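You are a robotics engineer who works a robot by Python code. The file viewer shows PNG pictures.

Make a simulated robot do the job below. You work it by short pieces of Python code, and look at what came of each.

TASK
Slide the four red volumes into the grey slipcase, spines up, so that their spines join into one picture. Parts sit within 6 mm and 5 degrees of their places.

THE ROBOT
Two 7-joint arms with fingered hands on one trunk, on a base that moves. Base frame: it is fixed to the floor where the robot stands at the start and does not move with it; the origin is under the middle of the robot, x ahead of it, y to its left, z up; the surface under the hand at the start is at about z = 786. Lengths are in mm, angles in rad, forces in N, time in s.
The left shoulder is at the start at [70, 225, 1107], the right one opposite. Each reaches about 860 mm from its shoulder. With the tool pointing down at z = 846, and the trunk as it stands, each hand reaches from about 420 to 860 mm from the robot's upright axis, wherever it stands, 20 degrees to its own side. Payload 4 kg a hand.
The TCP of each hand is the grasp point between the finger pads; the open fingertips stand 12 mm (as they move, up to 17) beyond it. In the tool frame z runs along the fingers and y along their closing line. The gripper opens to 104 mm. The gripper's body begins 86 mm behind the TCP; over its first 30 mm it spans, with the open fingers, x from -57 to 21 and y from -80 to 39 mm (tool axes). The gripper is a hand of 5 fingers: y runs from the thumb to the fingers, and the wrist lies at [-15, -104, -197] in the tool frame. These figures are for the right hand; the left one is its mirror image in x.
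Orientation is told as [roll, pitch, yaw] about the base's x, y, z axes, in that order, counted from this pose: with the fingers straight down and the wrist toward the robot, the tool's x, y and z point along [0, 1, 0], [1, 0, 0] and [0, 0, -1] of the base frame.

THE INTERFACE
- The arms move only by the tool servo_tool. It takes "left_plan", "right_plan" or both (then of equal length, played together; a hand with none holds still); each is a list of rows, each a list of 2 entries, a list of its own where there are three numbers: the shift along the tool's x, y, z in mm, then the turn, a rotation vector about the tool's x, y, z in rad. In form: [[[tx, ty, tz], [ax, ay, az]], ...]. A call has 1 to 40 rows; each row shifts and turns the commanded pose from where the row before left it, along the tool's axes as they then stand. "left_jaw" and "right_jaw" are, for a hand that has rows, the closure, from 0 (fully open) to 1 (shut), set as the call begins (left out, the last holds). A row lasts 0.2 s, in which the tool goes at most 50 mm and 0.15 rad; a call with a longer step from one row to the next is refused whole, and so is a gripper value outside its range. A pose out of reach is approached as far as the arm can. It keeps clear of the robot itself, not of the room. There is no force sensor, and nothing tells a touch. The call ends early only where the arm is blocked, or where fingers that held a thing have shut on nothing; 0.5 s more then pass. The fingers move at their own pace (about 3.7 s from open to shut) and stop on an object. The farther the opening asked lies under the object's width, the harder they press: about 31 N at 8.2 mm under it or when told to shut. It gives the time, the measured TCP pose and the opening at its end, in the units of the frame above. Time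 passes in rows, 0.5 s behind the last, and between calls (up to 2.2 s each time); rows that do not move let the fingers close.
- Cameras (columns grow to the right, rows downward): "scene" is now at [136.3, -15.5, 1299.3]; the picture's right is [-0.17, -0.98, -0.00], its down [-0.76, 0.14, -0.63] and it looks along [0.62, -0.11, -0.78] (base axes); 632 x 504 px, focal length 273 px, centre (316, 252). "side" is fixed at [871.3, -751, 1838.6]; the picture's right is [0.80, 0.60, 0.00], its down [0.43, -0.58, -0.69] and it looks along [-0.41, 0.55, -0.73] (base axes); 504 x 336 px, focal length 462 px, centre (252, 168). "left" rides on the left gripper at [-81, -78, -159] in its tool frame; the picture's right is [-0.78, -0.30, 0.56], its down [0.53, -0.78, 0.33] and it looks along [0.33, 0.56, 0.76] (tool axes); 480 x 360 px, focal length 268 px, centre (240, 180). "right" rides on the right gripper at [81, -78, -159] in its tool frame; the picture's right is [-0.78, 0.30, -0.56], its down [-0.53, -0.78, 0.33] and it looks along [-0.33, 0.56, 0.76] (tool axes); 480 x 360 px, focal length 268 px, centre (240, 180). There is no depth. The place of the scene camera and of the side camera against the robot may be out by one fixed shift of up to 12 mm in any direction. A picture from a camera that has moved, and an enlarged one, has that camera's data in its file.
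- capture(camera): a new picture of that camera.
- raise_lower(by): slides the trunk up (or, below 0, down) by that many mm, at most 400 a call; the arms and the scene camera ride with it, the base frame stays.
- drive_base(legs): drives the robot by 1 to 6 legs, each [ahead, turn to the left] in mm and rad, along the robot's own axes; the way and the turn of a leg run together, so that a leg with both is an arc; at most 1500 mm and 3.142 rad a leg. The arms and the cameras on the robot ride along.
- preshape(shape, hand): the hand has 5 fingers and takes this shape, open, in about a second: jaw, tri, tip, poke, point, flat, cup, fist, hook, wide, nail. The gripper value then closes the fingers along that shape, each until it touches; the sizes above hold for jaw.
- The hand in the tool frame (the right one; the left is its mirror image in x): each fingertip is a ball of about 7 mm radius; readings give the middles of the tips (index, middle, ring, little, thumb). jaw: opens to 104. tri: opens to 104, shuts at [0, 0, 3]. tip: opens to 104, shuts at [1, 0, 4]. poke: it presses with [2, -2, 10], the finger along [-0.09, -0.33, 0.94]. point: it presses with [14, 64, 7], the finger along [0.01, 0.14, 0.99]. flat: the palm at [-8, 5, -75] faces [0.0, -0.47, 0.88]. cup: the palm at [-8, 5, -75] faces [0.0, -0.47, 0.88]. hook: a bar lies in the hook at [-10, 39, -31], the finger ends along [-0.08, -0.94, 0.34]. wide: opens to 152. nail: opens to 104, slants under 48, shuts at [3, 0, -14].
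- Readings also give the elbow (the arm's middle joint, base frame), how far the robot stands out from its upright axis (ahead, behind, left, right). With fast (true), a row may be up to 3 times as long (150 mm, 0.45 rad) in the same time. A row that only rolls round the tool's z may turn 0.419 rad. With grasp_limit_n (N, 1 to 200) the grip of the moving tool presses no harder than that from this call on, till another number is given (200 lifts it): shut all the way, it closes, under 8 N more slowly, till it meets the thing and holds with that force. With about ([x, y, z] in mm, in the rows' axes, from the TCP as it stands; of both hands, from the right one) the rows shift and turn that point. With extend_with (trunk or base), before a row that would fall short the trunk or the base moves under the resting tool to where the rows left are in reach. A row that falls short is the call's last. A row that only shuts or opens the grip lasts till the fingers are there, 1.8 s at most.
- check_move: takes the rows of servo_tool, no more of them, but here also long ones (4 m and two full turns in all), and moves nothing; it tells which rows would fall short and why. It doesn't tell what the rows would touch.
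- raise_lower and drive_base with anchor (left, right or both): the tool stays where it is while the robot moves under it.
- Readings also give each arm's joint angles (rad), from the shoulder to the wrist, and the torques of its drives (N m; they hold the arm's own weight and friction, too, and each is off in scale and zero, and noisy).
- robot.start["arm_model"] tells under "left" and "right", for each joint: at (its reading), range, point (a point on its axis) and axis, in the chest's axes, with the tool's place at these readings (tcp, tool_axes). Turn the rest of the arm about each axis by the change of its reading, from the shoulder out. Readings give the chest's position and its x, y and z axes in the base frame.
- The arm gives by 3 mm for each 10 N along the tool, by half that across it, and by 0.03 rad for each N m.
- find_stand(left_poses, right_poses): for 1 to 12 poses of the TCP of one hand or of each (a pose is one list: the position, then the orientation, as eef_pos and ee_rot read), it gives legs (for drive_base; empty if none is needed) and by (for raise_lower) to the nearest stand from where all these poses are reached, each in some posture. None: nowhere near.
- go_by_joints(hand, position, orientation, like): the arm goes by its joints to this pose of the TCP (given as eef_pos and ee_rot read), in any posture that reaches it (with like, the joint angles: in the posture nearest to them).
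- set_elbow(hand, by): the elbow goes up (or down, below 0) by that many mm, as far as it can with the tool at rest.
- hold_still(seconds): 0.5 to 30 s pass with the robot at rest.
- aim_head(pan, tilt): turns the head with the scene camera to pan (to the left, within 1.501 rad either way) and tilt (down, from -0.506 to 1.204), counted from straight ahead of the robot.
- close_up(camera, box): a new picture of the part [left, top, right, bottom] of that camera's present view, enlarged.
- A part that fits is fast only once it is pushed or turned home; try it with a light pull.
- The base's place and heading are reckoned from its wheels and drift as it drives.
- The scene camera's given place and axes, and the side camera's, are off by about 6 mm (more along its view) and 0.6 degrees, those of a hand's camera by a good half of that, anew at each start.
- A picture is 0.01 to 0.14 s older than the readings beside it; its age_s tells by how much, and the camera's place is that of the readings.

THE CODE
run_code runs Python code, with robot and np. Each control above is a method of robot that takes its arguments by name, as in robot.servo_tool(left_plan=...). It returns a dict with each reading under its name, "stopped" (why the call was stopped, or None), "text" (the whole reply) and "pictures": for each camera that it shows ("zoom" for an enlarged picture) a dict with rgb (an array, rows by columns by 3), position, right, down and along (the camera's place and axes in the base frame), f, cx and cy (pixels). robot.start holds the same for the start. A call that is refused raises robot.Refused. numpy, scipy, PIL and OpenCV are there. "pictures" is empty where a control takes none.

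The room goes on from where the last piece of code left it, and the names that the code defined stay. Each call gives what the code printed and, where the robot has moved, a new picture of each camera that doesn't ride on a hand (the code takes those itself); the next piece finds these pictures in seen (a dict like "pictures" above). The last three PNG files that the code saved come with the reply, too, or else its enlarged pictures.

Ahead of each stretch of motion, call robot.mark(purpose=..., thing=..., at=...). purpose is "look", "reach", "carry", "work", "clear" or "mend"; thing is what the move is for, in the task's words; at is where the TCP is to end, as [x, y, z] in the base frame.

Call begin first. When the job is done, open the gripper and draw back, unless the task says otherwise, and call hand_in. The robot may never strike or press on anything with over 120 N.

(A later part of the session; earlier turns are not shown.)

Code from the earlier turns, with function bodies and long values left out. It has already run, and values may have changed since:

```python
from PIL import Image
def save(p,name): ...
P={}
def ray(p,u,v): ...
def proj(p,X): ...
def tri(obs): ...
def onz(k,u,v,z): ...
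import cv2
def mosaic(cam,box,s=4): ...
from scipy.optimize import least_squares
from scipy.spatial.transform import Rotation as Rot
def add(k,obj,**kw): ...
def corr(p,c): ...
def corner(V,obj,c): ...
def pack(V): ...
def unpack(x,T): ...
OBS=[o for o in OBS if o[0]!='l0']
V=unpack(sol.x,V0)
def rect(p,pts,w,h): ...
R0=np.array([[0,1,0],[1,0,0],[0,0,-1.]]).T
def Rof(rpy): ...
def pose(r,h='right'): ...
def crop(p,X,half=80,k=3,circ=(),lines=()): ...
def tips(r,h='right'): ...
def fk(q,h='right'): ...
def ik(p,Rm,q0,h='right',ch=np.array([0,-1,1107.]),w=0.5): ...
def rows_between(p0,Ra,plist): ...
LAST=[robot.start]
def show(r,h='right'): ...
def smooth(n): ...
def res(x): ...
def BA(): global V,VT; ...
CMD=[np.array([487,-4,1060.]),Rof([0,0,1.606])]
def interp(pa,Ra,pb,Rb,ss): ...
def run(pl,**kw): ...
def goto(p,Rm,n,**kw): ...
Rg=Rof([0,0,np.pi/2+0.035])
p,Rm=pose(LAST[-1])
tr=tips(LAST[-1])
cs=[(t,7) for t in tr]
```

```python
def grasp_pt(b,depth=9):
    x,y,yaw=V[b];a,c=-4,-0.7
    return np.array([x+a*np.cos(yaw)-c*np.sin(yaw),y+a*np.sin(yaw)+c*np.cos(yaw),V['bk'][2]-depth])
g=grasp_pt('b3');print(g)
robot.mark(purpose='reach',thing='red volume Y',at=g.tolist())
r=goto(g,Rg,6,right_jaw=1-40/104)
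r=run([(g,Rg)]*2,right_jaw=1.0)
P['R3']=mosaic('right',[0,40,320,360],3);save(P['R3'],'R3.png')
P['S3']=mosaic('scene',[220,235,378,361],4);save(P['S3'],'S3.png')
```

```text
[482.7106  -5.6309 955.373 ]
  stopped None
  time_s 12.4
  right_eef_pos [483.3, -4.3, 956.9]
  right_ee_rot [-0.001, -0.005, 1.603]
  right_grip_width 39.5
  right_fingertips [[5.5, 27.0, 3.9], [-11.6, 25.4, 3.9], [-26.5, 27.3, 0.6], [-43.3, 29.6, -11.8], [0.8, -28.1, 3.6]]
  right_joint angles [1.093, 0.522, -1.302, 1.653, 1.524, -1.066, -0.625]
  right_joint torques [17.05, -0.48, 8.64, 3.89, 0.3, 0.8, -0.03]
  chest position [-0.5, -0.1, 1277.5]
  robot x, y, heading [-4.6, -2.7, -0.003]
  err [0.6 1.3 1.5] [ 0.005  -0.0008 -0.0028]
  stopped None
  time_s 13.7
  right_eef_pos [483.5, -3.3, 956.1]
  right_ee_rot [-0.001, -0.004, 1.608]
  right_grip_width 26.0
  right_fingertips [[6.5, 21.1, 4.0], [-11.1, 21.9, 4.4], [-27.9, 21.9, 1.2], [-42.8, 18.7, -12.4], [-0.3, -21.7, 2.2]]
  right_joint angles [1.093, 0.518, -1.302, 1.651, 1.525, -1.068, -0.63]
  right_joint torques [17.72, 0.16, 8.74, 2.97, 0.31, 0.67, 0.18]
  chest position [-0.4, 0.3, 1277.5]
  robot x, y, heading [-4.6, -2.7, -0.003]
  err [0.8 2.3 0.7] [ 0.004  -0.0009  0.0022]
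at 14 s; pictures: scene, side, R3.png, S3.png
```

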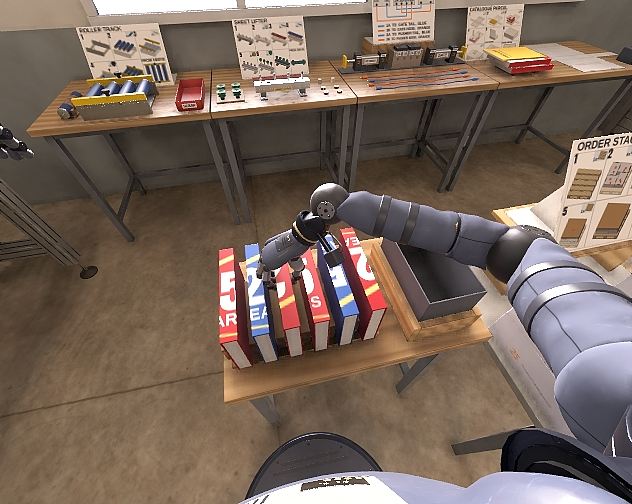

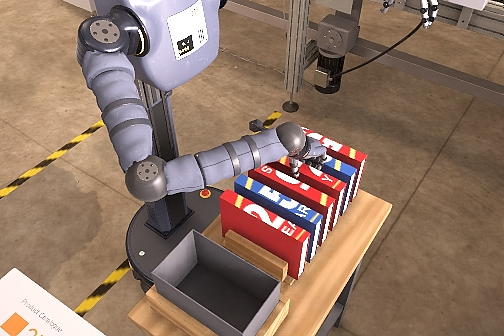

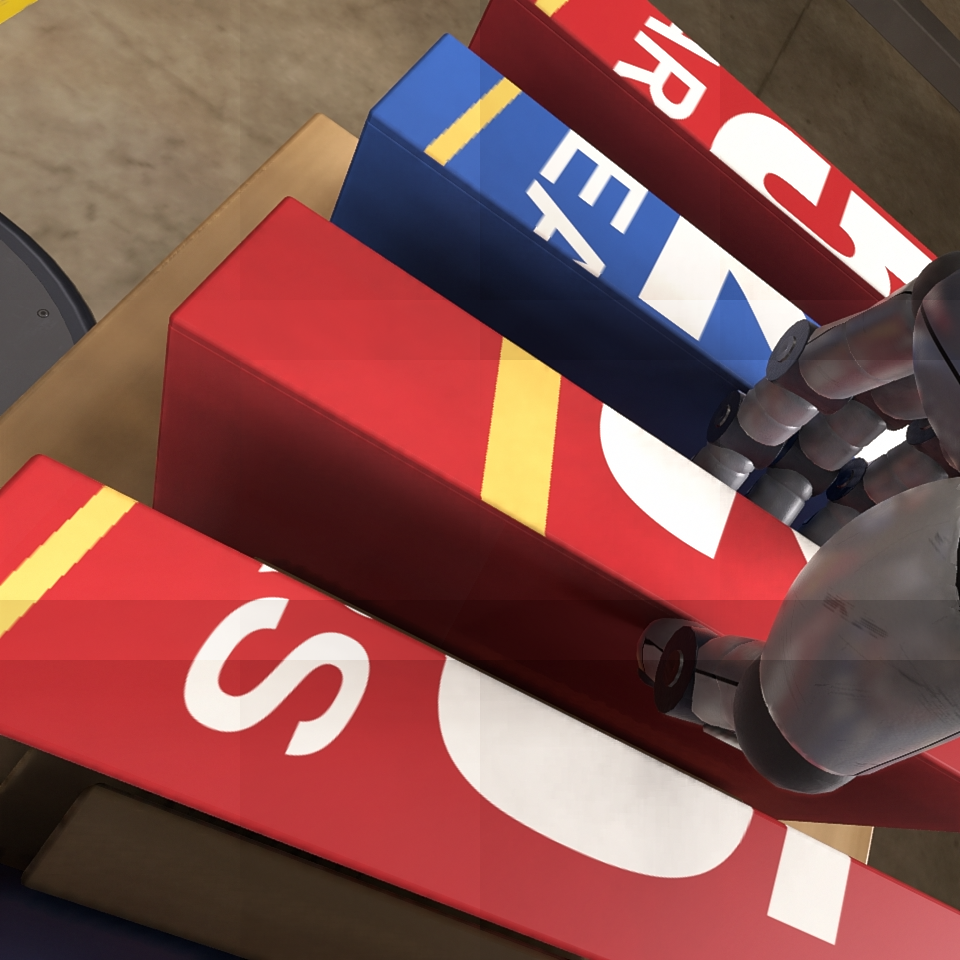

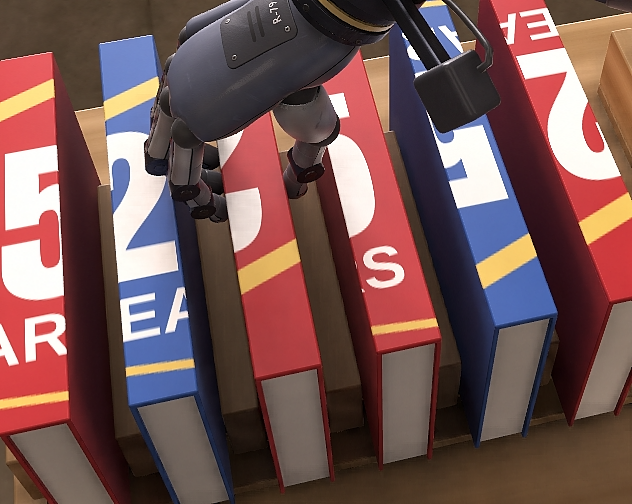

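```python
robot.mark(purpose='carry',thing='red volume Y',at=[502,-327,962])
r=goto([483,-4.5,1150],Rg,12)
P['R4']=mosaic('right',[0,40,320,360],3);save(P['R4'],'R4.png')
P['S4']=mosaic('scene',[200,110,358,320],4);save(P['S4'],'S4.png')
P['D4']=mosaic('side',[240,50,380,200],4);save(P['D4'],'D4.png')
```

```text
stopped None
  time_s 17.1
  right_eef_pos [482.9, -4.7, 1150.8]
  right_ee_rot [0.004, -0.001, 1.607]
  right_grip_width 25.2
  right_fingertips [[5.1, 20.6, 4.2], [-11.6, 21.1, 3.3], [-27.2, 20.9, 1.6], [-42.5, 17.7, -11.3], [0.3, -20.4, 2.6]]
  right_joint angles [1.419, 0.501, -1.152, 1.703, 1.752, -1.34, -0.431]
  right_joint torques [22.75, -1.12, 13.72, 1.24, 0.71, 1.92, 0.09]
  chest position [0.8, 0.1, 1278.4]
  robot x, y, heading [-4.6, -2.7, -0.003]
  err [-0.1 -0.2  0.8] [0.0009 0.004  0.0012]
at 17 s; pictures: scene, side, R4.png, S4.png, D4.png
```

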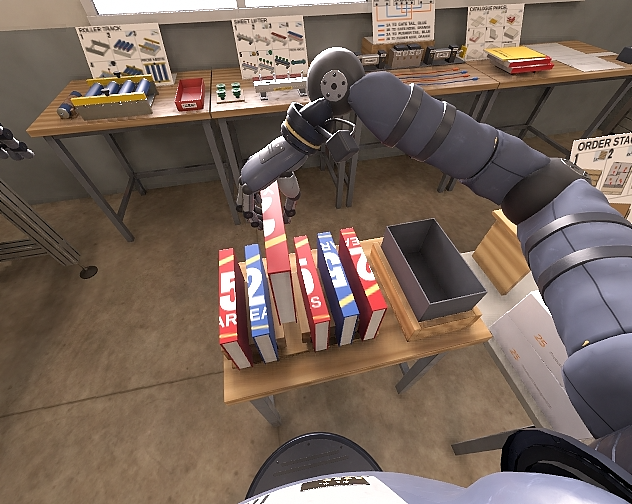

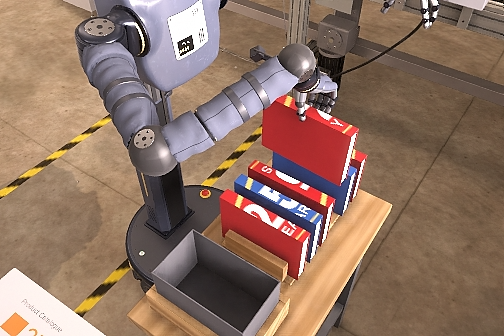

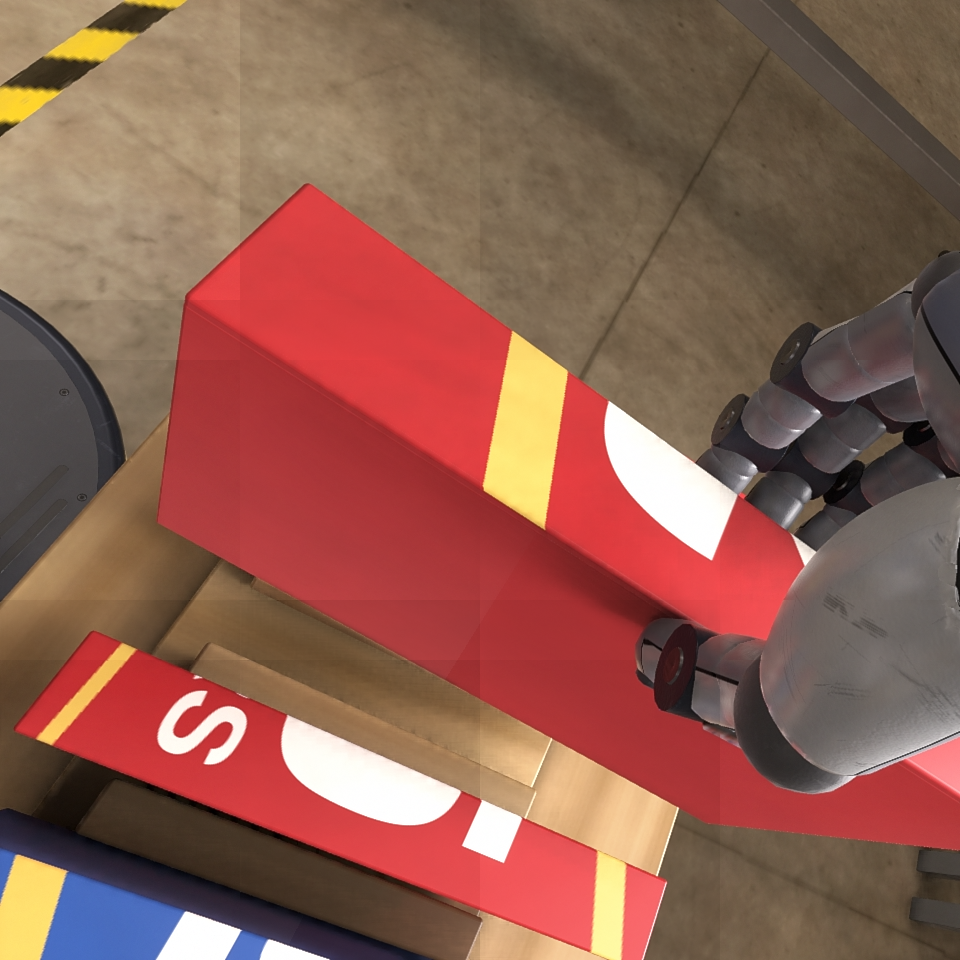

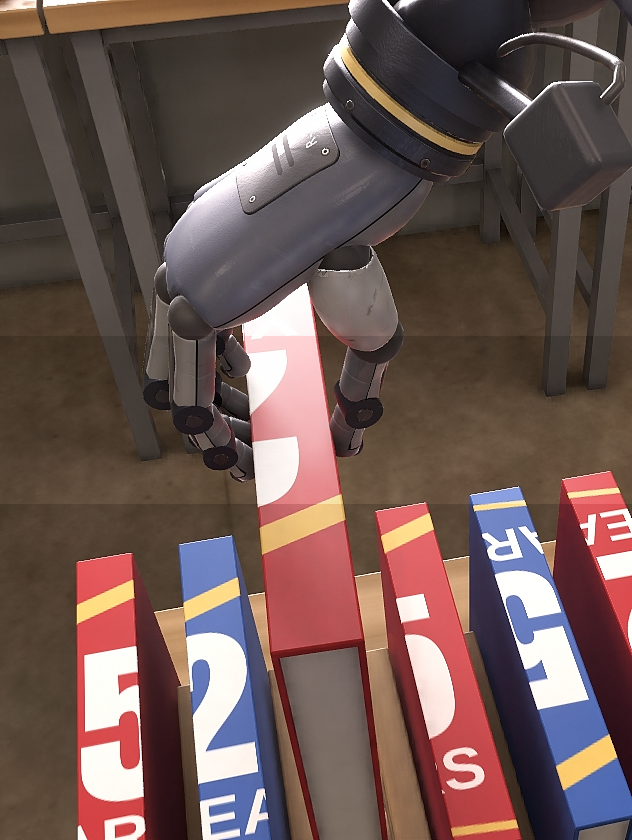

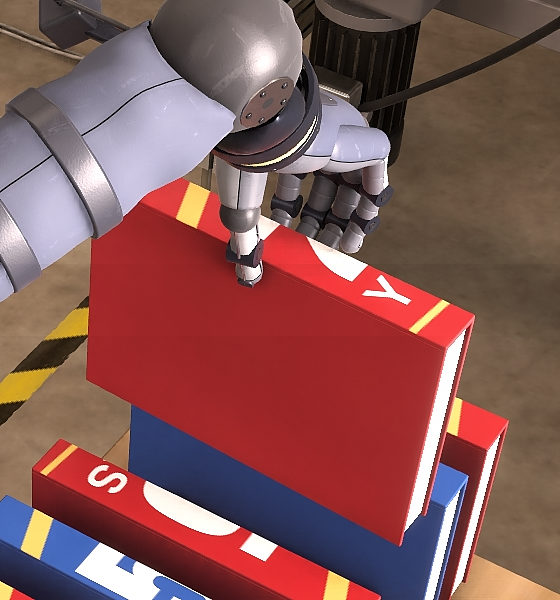

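```python
def bc(c):
    L,W,_,H=V['bk'];return np.array([(1 if c[0]=='F' else -1)*L/2,(1 if c[1]=='L' else -1)*W/2,-H if c.endswith('b') else 0])
def CC(k):return corr(P[k],V[P[k]['cam']])
def fitbook(obs,x0):
    def f(x):
        Rb=Rot.from_rotvec(x[3:]).as_matrix()
        return np.concatenate([(proj(CC(k),x[:3]+Rb@bc(c))-uv) for k,d in obs.items() for c,uv in d.items()])
    s=least_squares(f,x0,x_scale='jac');print('book',s.x,'res',s.fun.round(1))
    return s.x[:3],Rot.from_rotvec(s.x[3:]).as_matrix()
p,Rm=pose(LAST[-1])
oR={'R4':dict(NL=(307,182),NR=(186,296),NRb=(158,522),FRb=(706,823))}
oD={'D4':dict(NL=(188,180),FL=(475,315),FR=(447,349),NRb=(86,379),FRb=(402,546)),'S4':dict(NL=(270,651),NR=(363,640))}
for o in [oR,oD,{**oR,**oD}]:
    pb,Rb=fitbook(o,np.array([487,-4,1158,0,0,.035]));print(Rm.T@(pb-p))
for c in ['NL','NR','FL']:print(proj(CC('R4'),corner(V,'b4',c)))
for c,uv in dict(NL=(289,195),NR=(169,317)).items():
    o,d=ray(CC('R3'),*uv);print(onz(CC('R3'),*uv,964.4),corner(V,'b3',c))
```

```text
book [ 487.9438   -4.7639 1154.8709    0.0048    0.0145   -0.0109] res [ 0.   1.2  0.  -0.7 -0.7 -0.6  0.8  0. ]
[-5.0219 -0.2424 -4.0913]
book [ 493.5175   -5.6542 1153.1077   -0.0044    0.0006   -0.0307] res [-51.9 -19.4   7.    8.1   5.2   5.8  11.    9.9   5.7  11.   -6.8  -1.9  -9.   -3.2]
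[-10.5667  -1.3356  -2.3513]
book [ 488.9331   -4.7585 1154.1066    0.0045    0.0172   -0.0128] res [  5.2   5.2   6.3   3.    1.3   0.    0.2   1.  -59.5 -25.5   1.5   2.8   0.5   1.1   2.6   2.1  -1.    2.5  -3.7   3.5  -4.8   1.2]
[-6.0138 -0.2735 -3.331 ]
[ 88.5923 631.8352]
[  9.1722 731.0864]
[666.6024 882.5569]
[368.5   4.9 964.4] [367.1497   7.4907 964.373 ]
[369.5 -27.9 964.4] [368.3251 -25.5355 964.373 ]
at 17 s; pictures: none, as the robot has not moved
```

```python
del oD['D4']['NL']
for o in [oD,{**oR,**oD}]:
    pb,Rb=fitbook(o,np.array([487,-4,1158,0,0,.035]));print(Rm.T@(pb-p))
r=robot.capture(camera='right');print(r['text'][:300])
P['R5']=mosaic('right',[0,40,320,360],3)
a=P['R4']['rgb'].astype(np.float32);b=P['R5']['rgb'].astype(np.float32)
for (u,v) in [(307,182),(186,296),(158,522),(700,550),(520,500)]:
    A=a[v-40:v+40,u-40:u+40,1].copy();B=b[v-40:v+40,u-40:u+40,1].copy()
    print(cv2.findTransformECC(A,B,np.eye(2,3,dtype=np.float32),cv2.MOTION_TRANSLATION)[1][:,2])
save(P['R5'],'R5.png')
```

```text
book [ 488.33     -5.7485 1155.6718    0.0125    0.0194   -0.0067] res [ 0.6  0.6 -0.2 -0.6  1.3  0.1 -1.2 -0.4  0.5  1.2 -0.2 -1.1]
[-5.3689 -1.2395 -4.8945]
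book [ 488.3946   -5.6532 1156.027     0.0091    0.0179   -0.0102] res [ 0.3  0.9 -1.   0.8 -1.5 -1.2  1.4  0.2  0.6  0.4 -0.3 -1.   1.5  0.  -1.4  0.  -1.   0.9 -1.7 -1.3]
[-5.4355 -1.1462 -5.2499]
taken
[ 0.0086 -0.0205]
[ 0.0476 -0.1052]
[ 0.0012 -0.0041]
[-0.0869 -0.0723]
[-0.0031 -0.0053]
at 17 s; pictures: R5.png
```

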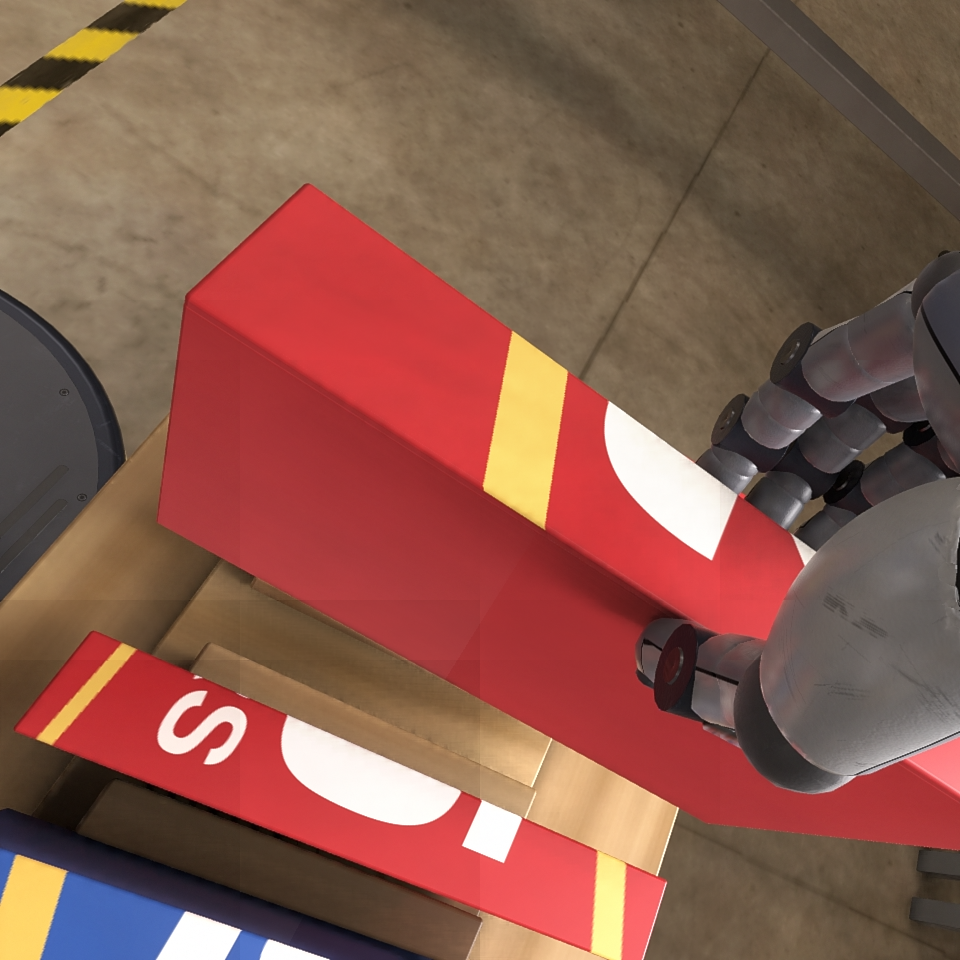

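```python
r=robot.hold_still(seconds=1.0);show(r)
P['R5']=mosaic('right',[0,40,320,360],3)
def shifts(k1,k2,pts):
    a=P[k1]['rgb'].astype(np.float32);b=P[k2]['rgb'].astype(np.float32)
    for (u,v) in pts:
        A=a[v-40:v+40,u-40:u+40,1].copy();B=b[v-40:v+40,u-40:u+40,1].copy()
        try:print((u,v),cv2.findTransformECC(A,B,np.eye(2,3,dtype=np.float32),cv2.MOTION_TRANSLATION)[1][:,2])
        except Exception as e:print('fail')
shifts('R4','R5',[(307,182),(186,296),(158,522),(700,550),(520,500)])
save(P['R5'],'R5.png')
```

```text
stopped None
  time_s 18.1
  right_eef_pos [482.9, -4.2, 1151.0]
  right_ee_rot [0.002, -0.001, 1.61]
  right_grip_width 25.1
  right_fingertips [[5.1, 20.6, 4.2], [-11.6, 21.1, 3.3], [-27.2, 20.9, 1.6], [-42.5, 17.7, -11.3], [0.3, -20.4, 2.6]]
  right_joint angles [1.419, 0.499, -1.152, 1.703, 1.751, -1.34, -0.431]
  right_joint torques [22.34, -0.44, 13.64, 0.72, 0.75, 1.82, 0.03]
  chest position [0.9, 0.2, 1278.4]
  robot x, y, heading [-4.6, -2.7, -0.003]
(307, 182) [-4.6822  5.7262]
(186, 296) [-3.5995  7.0092]
(158, 522) [-1.0413  1.9334]
(700, 550) [-0.1977  1.9194]
(520, 500) [-0.6435  4.7675]
at 18 s; pictures: scene, side, R5.png
```

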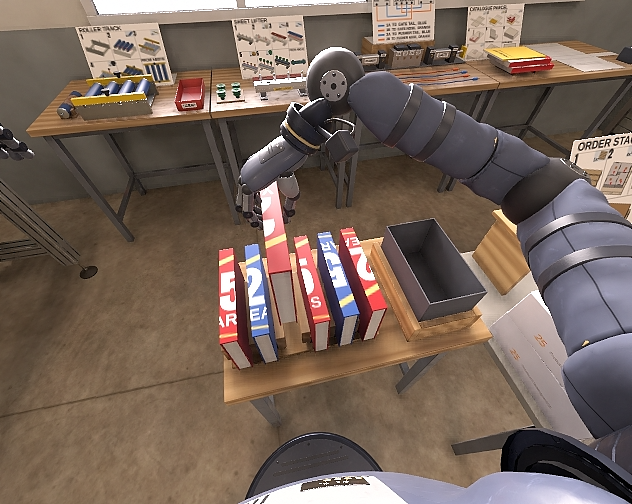

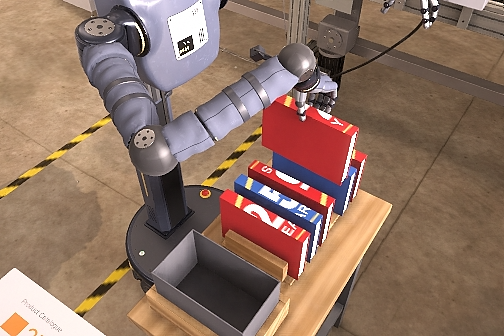

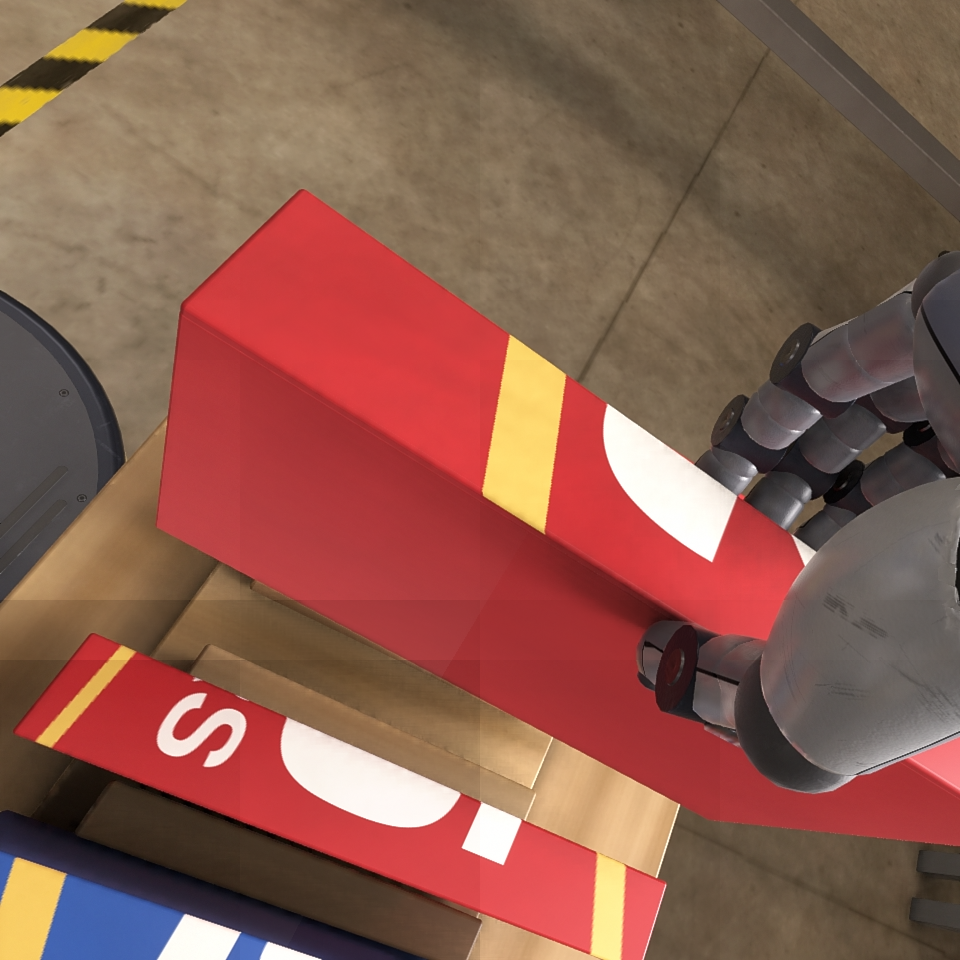

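```python
pb4,Rb4=fitbook(oR,np.array([487,-4,1158,0,0,.035]))
p4,Rm4=pose(LAST[-2])
def onspine(k,uv,pb,Rb):
    o,d=ray(CC(k),*uv);o=Rb.T@(o-pb);d=Rb.T@d;return o-d*o[2]/d[2]
def sub(k,uv,w=10):
    g=cv2.GaussianBlur(P[k]['rgb'][...,1].astype(np.float32),(0,0),1.0)
    c=np.float32([[np.array(uv)-0.5]]);cv2.cornerSubPix(g,c,(w,w),(2,2),(3,50,.001));return c[0,0]+0.5
f4=[sub('R4',u) for u in [(713,560),(484,487),(546,529),(513,331),(568,372)]]
f5=[sub('R5',u) for u in [(713,562),(483,493),(545,533),(510,336),(566,376)]]
f3=[sub('R3',u) for u in [(715,558),(481,497),(546,536),(503,336),(561,375)]]
print(np.array(f4),np.array(f5)-f4,np.array(f3)-f4)
Xs=[onspine('R4',u,pb4,Rb4) for u in f4]
def fit2(k,Xs,uvs):
    def f(x):
        Rb=Rot.from_rotvec(x[3:]).as_matrix()
        return np.concatenate([proj(CC('R4'),x[:3]+Rb@X)-uv for X,uv in zip(Xs,uvs)])
    s=least_squares(f,np.array([487,-4,1158,0,0,.035]),x_scale='jac');print(k,s.x,np.abs(s.fun).max())
c4=[proj(CC('R4'),pb4+Rb4@bc(c)) for c in ['NL','NR','NRb','FRb']]
XX=Xs+[bc(c) for c in ['NL','NR','NRb','FRb']]
fit2('R4',XX,f4+c4)
fit2('R5',XX,f5+[c4[0]+[-4.7,5.7],c4[1]+[-3.6,7],c4[2]+[-1,3.5],c4[3]+[-1,-3]])
fit2('R3',XX[:7],f3+[c4[0]+[-18,13],c4[1]+[-17,21]])
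```

```text
book [ 487.9438   -4.7639 1154.8709    0.0048    0.0145   -0.0109] res [ 0.   1.2  0.  -0.7 -0.7 -0.6  0.8  0. ]
[[711.8399 560.7285]
 [482.5136 489.3982]
 [543.8911 528.8944]
 [512.5557 330.6552]
 [568.1118 371.3763]] [[ 0.2238  1.6948]
 [-0.5492  5.2919]
 [-0.2299  4.4788]
 [-2.4658  3.9551]
 [-1.8931  3.6393]] [[ 1.6212 -1.4797]
 [-1.8663  9.4227]
 [-0.0087  6.7835]
 [-9.3059  5.8802]
 [-7.1207  3.5298]]
R4 [ 487.9438   -4.7639 1154.8709    0.0048    0.0145   -0.0109] 6.821210263296962e-13
R5 [ 488.2112   -4.977  1154.3866    0.0066    0.0162   -0.0011] 1.3485828785603644
R3 [ 487.7448   -4.4051 1155.8889   -0.0009    0.0017    0.0302] 1.147237974085897
at 18 s; pictures: none, as the robot has not moved
```

```python
P['S5']=mosaic('scene',[200,110,358,320],4);P['D5']=mosaic('side',[240,50,380,200],4)
def sh(k1,k2,u,v,w=20,ch=1):
    a=P[k1]['rgb'].astype(np.float32);b=P[k2]['rgb'].astype(np.float32)
    A=a[v-w:v+w,u-w:u+w,ch].copy();M=np.float32([[1,0,u-w],[0,1,v-w]])
    return cv2.findTransformECC(A,b[...,ch].copy(),M,cv2.MOTION_TRANSLATION,(3,100,1e-6),None,3)[1][:,2]-[u-w,v-w]
for nm,u,v in [('Y',388,292),('two',345,268),('stripe',195,210),('FL',440,322),('thumb',243,255),('wrist',283,108),('finger',360,215),('static',110,480)]:print('D',nm,sh('D4','D5',u,v))
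for nm,u,v in [('two',285,450),('two2',275,365),('stripe',335,510),('NL',280,655),('thumb',360,410),('idx',220,456),('hand',310,150),('static',460,770)]:print('S',nm,sh('S4','S5',u,v))
for nm,u,v in [('thumb',675,660),('idx',730,420),('idx2',793,350),('two',711,555),('mid',845,480),('palm',930,300)]:print('R',nm,sh('R4','R5',u,v))
Image.fromarray(np.hstack([crop(P['D4'],(290,250),100,3),crop(P['D5'],(290,250),100,3)])).save('t.png')
Image.fromarray(np.hstack([crop(P['S4'],(290,420),100,3),crop(P['S5'],(290,420),100,3)])).save('t2.png')
```

```text
D Y [ 0.891  -1.8859]
D two [ 0.5666 -1.4619]
D stripe [-0.341  -0.0243]
D FL [ 1.0933 -2.0754]
D thumb [ 0.4798 -0.9009]
D wrist [ 0.2535 -1.4863]
D finger [ 0.0863 -1.2419]
D static [ 0.0112 -0.0113]
S two [-0.5031  0.066 ]
S two2 [-2.0507  0.115 ]
S stripe [ 0.6738 -0.3061]
S NL [2.5052 0.0661]
S thumb [-1.385 -0.056]
S idx [-0.9353  0.3106]
S hand [-1.6995 -0.0766]
S static [0.1696 0.0005]
R thumb [1.0391 1.7249]
R idx [-0.2003  0.7734]
R idx2 [-0.22    0.4625]
R two [0.0131 1.771 ]
R mid [-0.0225  0.0948]
R palm [0.0101 0.0877]
at 18 s; pictures: t.png, t2.png
```

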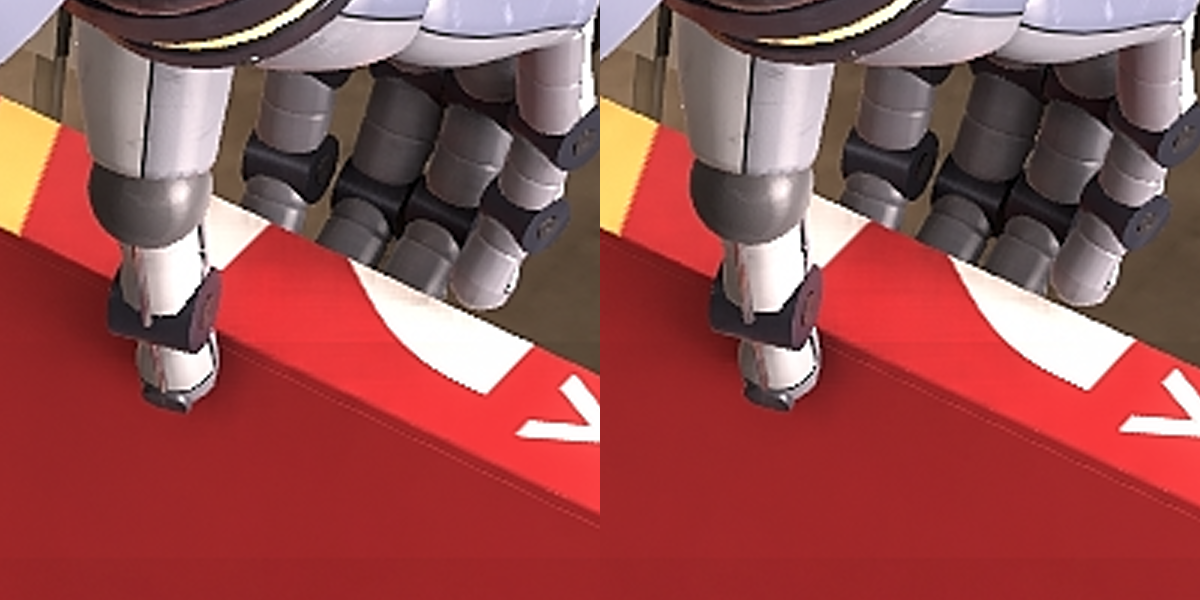

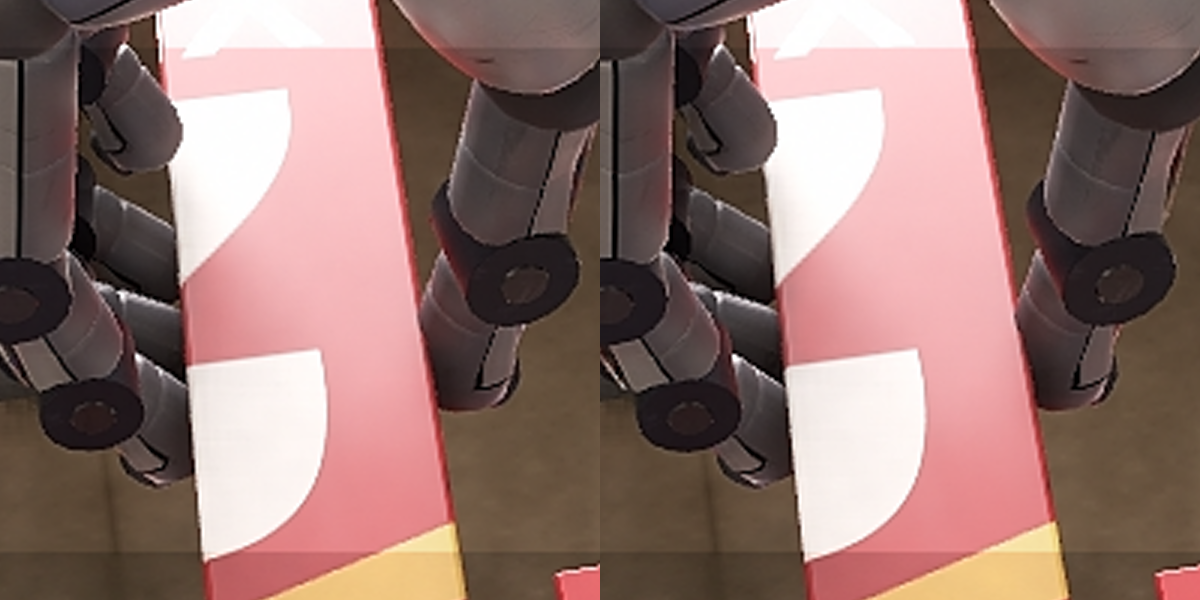

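```python
def Rz(a):return Rot.from_rotvec([0,0,a]).as_matrix()
def casept(a,b,z):
    x,y,_,yaw=V['c'][:4];return np.array([x,y,0])+Rz(yaw)@np.array([a,b,z])
def trap(n,k):
    v=np.minimum(1,np.minimum(np.arange(n)+0.5,n-np.arange(n)-0.5)/k);return np.cumsum(v)/v.sum()
def tool_for(pbd,Rbd,G):
    Rt=Rbd@G[1].T;return pbd-Rt@G[0],Rt
pb=np.array([488.3,-5.5,1155.6]);Rb=Rot.from_rotvec([0.009,0.018,-0.002]).as_matrix()
G=(Rm4.T@(pb-p4),Rm4.T@Rb)
H=V['bk'][3]
pt,Rt=tool_for(casept(0,47,952+H),Rz(V['c'][3]+np.pi),G)
print(pt,Rot.from_matrix(Rt@R0.T).as_euler('xyz'))
def carry_path(pt,Rt,ss,zfrom=0.8):
    e0=Rot.from_matrix(CMD[1]@R0.T).as_euler('xyz');e1=Rot.from_matrix(Rt@R0.T).as_euler('xyz');pl=[]
    for s in ss:
        p=CMD[0]+(pt-CMD[0])*s;u=np.clip((s-zfrom)/(1-zfrom),0,1);p[2]=CMD[0][2]+(pt[2]-CMD[0][2])*u*u
        pl.append((p,Rof(e0+(e1-e0)*s)))
    return pl
pl=carry_path(pt,Rt,trap(26,4))
c=robot.check_move(right_plan=rows_between(CMD[0],CMD[1],pl));print(c['text'])
if 'short' not in c['text'].split('\n')[0]:
    r=run(pl)
    P['R6']=mosaic('right',[0,40,320,360],3);save(P['R6'],'R6.png')
    P['S6']=mosaic('scene',[365,130,523,340],4);save(P['S6'],'S6.png')
    P['D6']=mosaic('side',[140,130,310,336],4);save(P['D6'],'D6.png')
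```

```text
[ 503.6508 -332.3872 1114.6383] [-0.0137  0.0087 -1.4976]
every row is in reach
right fingertips at the last pose, as now bent (base frame): [[510.0, -353.0, 1111.0], [493.0, -354.0, 1111.0], [478.0, -355.0, 1114.0], [462.0, -354.0, 1127.0], [502.0, -311.0, 1112.0]]
  stopped None
  time_s 24.2
  right_eef_pos [505.6, -333.6, 1114.9]
  right_ee_rot [-0.011, 0.009, -1.494]
  right_grip_width 24.2
  right_fingertips [[5.1, 20.6, 4.2], [-11.5, 21.9, 3.5], [-27.4, 22.6, -0.3], [-42.5, 17.7, -11.3], [-1.0, -21.6, 3.3]]
  right_joint angles [2.009, 0.859, -2.023, 1.868, 1.391, -1.869, 2.388]
  right_joint torques [19.34, -4.59, 11.29, -3.23, -1.05, -1.31, 0.08]
  chest position [1.7, -1.3, 1276.8]
  robot x, y, heading [-4.6, -2.7, -0.003]
  err [ 1.9 -1.2  0.3] [ 0.0005 -0.0026  0.0036]
at 24 s; pictures: scene, side, R6.png, S6.png, D6.png
```

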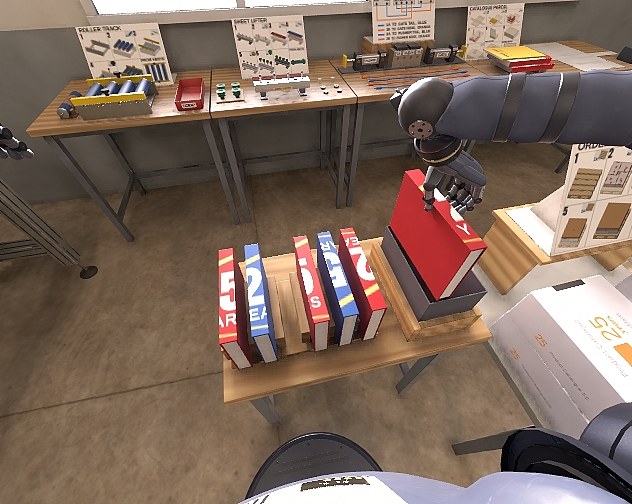

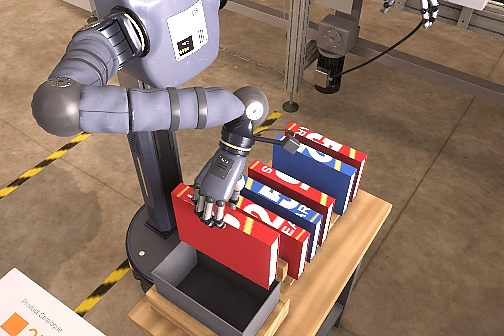

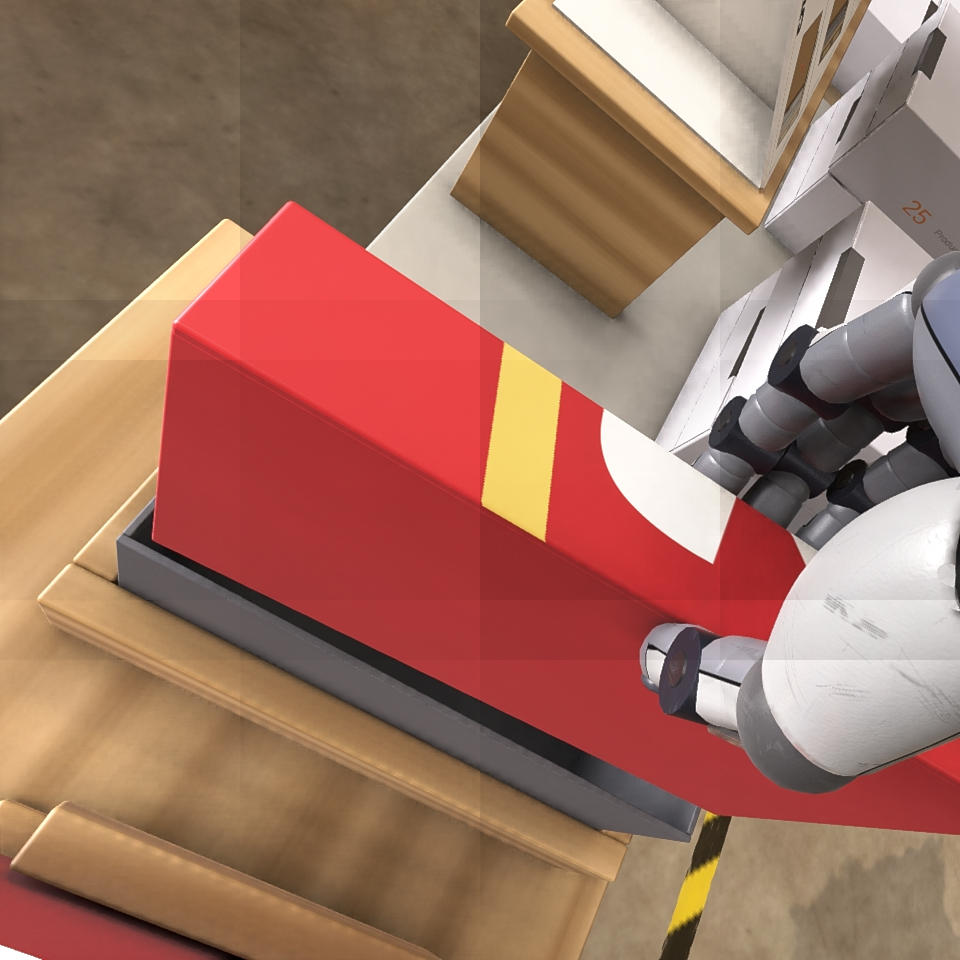

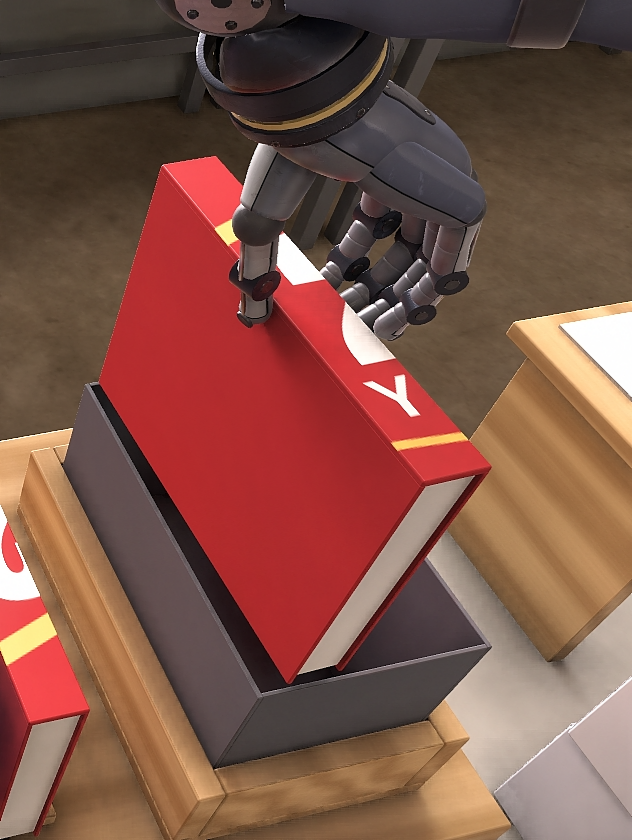

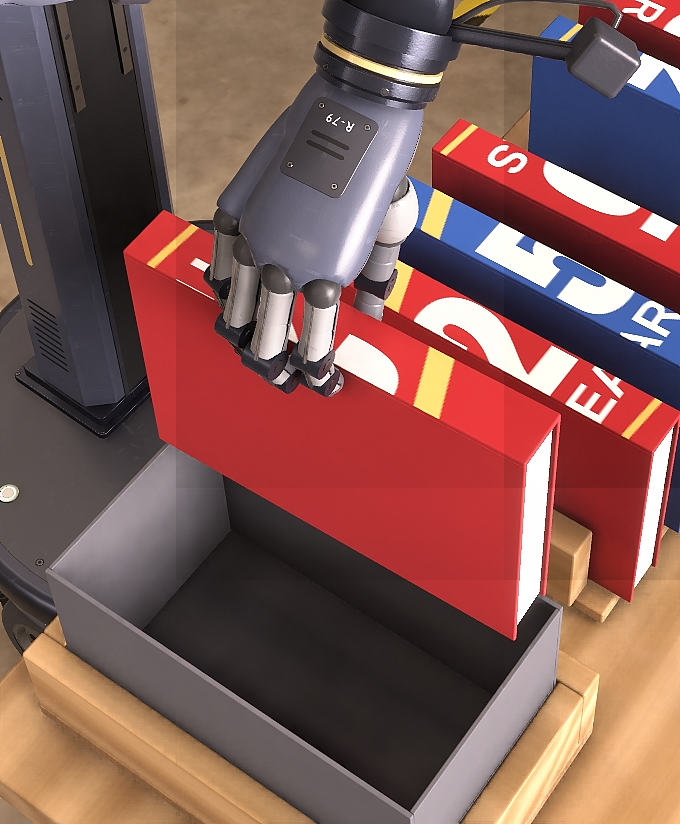

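```python
_corner=corner
def corner(V,obj,c):
    if obj[0]=='h':
        L,W,_,H=V['bk'];x=V[obj]
        return x[:3]+Rot.from_rotvec(x[3:]).as_matrix()@np.array([(1 if c[0]=='F' else -1)*L/2,(1 if c[1]=='L' else -1)*W/2,-H if c.endswith('b') else 0])
    return _corner(V,obj,c)
add('R4','h4',**oR['R4']);add('D4','h4',**oD['D4']);add('S4','h4',**oD['S4']);add('R4','b4',NL=(92,631),NR=(14,730),FL=(666,882))
V['h4']=np.array([488,-5,1156,0,0,0.])
add('R6','h6',FR=(291,200),FL=(173,322),FLb=(152,540),NLb=(712,813));add('R6','c',FL=(116,541),NL=(690,842))
add('S6','h6',FL=(162,165),FR=(215,156),NL=(422,484),NR=(491,467),FLb=(98,385),NLb=(288,684),NRb=(341,671));add('S6','c',FL=(85,384),NL=(259,697),NR=(492,646))
add('D6','h6',NL=(164,210),NR=(123,251),FL=(562,414),FR=(526,464),NRb=(160,438),FRb=(514,640));add('D6','c',NR=(45,571),FL=(562,608))
V['h6']=np.array([500,-332,1120,0,0,0.04])
BA()
def incase(pb,Rb):
    Rc=Rz(V['c'][3]);o=casept(0,0,0)
    for c in ['FL','FR','NL','NR','FLb','FRb','NLb','NRb']:print('  ',c,(Rc.T@(pb+Rb@bc(c)-o)).round(1),end='\n' if c in('NR','NRb') else '')
incase(V['h6'][:3],Rot.from_rotvec(V['h6'][3:]).as_matrix())
Image.fromarray(np.hstack([crop(P['R'],(475,1000),40,6),crop(P['R'],(687,465),40,6),crop(P['R6'],(130,540),40,6)])).save('t.png')
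```

```text
scene [ 0.7742 -4.2666 -6.9148  0.0047  0.0022  0.0121] [0.868 1.298 1.519 0.001 0.002 0.002]
side [ 3.0571  0.9881 -4.6405 -0.0012  0.0014 -0.0025] [2.044 2.045 2.351 0.002 0.002 0.002]
left [-1.5957 -0.2068 -2.1406 -0.0022 -0.0012 -0.0041] [1.579 1.51  1.541 0.004 0.004 0.003]
right [ 0.864   2.8285  4.4063  0.0056 -0.0015 -0.0006] [1.049 0.7   1.348 0.002 0.001 0.002]
bk [238.9727  33.1926 962.8333 169.1421] [0.499 0.099 1.854 0.452]
c [ 502.0884 -379.3918  940.4717    0.0387  247.4476  143.0742  798.2132] [0.538 0.536 1.896 0.002 0.547 0.404 2.1  ]
b1 [482.8471 120.0837   0.0378] [0.678 0.67  0.002]
b2 [485.4415  58.1992   0.0374] [0.564 0.561 0.002]
b3 [487.6387  -3.5756   0.0385] [0.459 0.446 0.002]
b4 [490.0849 -65.5534   0.0372] [0.373 0.356 0.002]
b5 [ 492.2398 -127.3932    0.0364] [0.341 0.333 0.002]
b6 [ 494.6564 -189.3479    0.0375] [0.313 0.322 0.002]
nR [-0.2351 -0.3546  0.0864  0.0002  0.0001  0.0012] [0.352 0.358 0.339 0.001 0.001 0.001]
nD [ 0.0782 -0.0016 -0.0737  0.0002  0.0001  0.    ] [0.383 0.383 0.389 0.001 0.001 0.001]
nS [-0.1888  0.1149 -0.0745  0.0001 -0.0002 -0.    ] [0.328 0.336 0.329 0.001 0.001 0.001]
nS1 [ 0.088  -0.1105 -0.0637 -0.0002 -0.0001  0.    ] [0.339 0.343 0.332 0.001 0.001 0.001]
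nL [-0.0408 -0.0053 -0.0548 -0.0001 -0.     -0.0002] [0.397 0.397 0.397 0.001 0.001 0.001]
nR1 [-0.1397  0.2844 -0.2301 -0.0001 -0.0007 -0.0007] [0.307 0.297 0.278 0.001 0.001 0.001]
nR2 [ 0.1905 -0.0792  0.8164  0.0001  0.0004 -0.0001] [0.301 0.29  0.296 0.001 0.001 0.001]
h4 [ 488.8612   -4.9779 1155.4397    0.01      0.0173   -0.007 ] [0.501 0.575 1.862 0.002 0.002 0.003]
h6 [ 497.3277 -333.6431 1119.8621    0.0073    0.0064    0.0752] [0.467 0.482 1.823 0.002 0.001 0.002]
nS6 [ 0.1084 -0.071   0.1199  0.0003  0.0003  0.0003] [0.366 0.362 0.372 0.001 0.001 0.001]
nR6 [ 0.2837  0.1572  0.1438  0.0001  0.0008 -0.0001] [0.368 0.378 0.362 0.001 0.001 0.001]
nR4 [-0.0774  0.0646 -0.7036 -0.0001 -0.0007 -0.0004] [0.328 0.319 0.335 0.001 0.001 0.001]
nS4 [-0.0057  0.056   0.0009 -0.0001 -0.     -0.0001] [0.353 0.367 0.398 0.001 0.001 0.001]
nD6 [-0.053   0.0328  0.0313 -0.0001  0.     -0.0002] [0.382 0.384 0.39  0.001 0.001 0.001]
nD4 [-0.0176 -0.0287  0.0308 -0.     -0.0001  0.0002] [0.386 0.387 0.397 0.001 0.001 0.001]
rms 0.7477995608503201
('S', 'b1', 'NR') [-1.8 -3.1]
('S', 'b2', 'NL') [0.6 2.9]
('S', 'b6', 'NL') [2.3 0.8]
('S', 'c', 'FRi') [-2.1 -0.9]
('D', 'b1', 'FR') [-2.8 -0.8]
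('R2', 'b2', 'NR') [0.2 2.1]
('S6', 'h6', 'FLb') [ 0.7 -2.4]
   FL [ 115.8   66.8 1119.3]   FR [ 117.    33.7 1119. ]   NL [-123.    58.1 1120.7]   NR [-121.8   25.  1120.5]
   FLb [114.7  68.1 950.1]   FRb [115.9  34.9 949.9]   NLb [-124.1   59.4  951.6]   NRb [-122.9   26.2  951.3]
at 24 s; pictures: t.png
```

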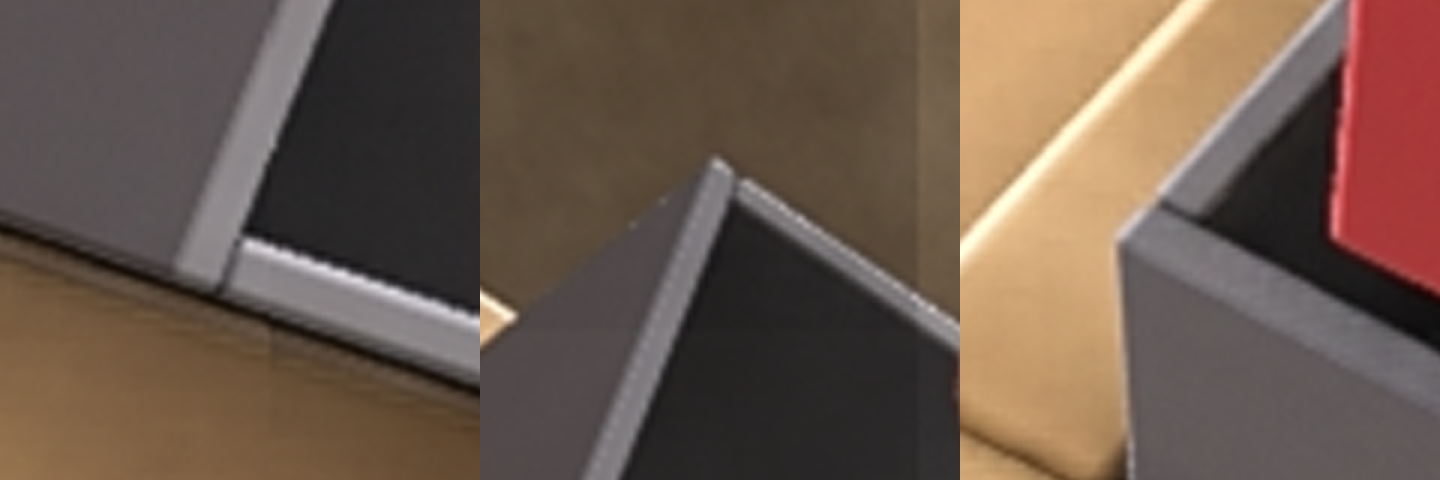

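```python
def grip_from(pb,Rb,r=None):
    p,Rm=pose(r or LAST[-1]);return (Rm.T@(pb-p),Rm.T@Rb)
G=grip_from(V['h6'][:3],Rot.from_rotvec(V['h6'][3:]).as_matrix());print(G[0])
H=V['bk'][3];RIM=V['c'][2];Rc=Rz(V['c'][3])
pt,Rt=tool_for(casept(0,47.5,RIM+4+H),Rc,G)
r=goto(pt,Rt,4)
def look(n):
    P['R%d'%n]=mosaic('right',[0,40,320,360],3);save(P['R%d'%n],'Rn.png')
    P['S%d'%n]=mosaic('scene',[365,130,523,340],4);save(P['S%d'%n],'Sn.png')
    P['D%d'%n]=mosaic('side',[140,130,310,336],4);save(P['D%d'%n],'Dn.png')
look(7)
```

```text
[-8.3053 -0.6363 -4.8655]
  stopped None
  time_s 25.5
  right_eef_pos [507.9, -333.1, 1110.6]
  right_ee_rot [-0.002, 0.003, -1.529]
  right_grip_width 24.2
  right_fingertips [[5.2, 20.7, 3.9], [-11.5, 21.9, 3.5], [-27.4, 22.6, -0.3], [-42.5, 17.7, -11.3], [-1.0, -21.6, 3.3]]
  right_joint angles [1.988, 0.841, -2.025, 1.843, 1.389, -1.869, 2.419]
  right_joint torques [19.49, -4.03, 11.07, -3.4, -1.18, -1.3, 0.02]
  chest position [1.6, -1.2, 1276.8]
  robot x, y, heading [-4.6, -2.7, -0.003]
  err [-0.6 -0.9  1.9] [ 0.0017 -0.0028  0.0014]
at 25 s; pictures: scene, side, Rn.png, Sn.png, Dn.png
```

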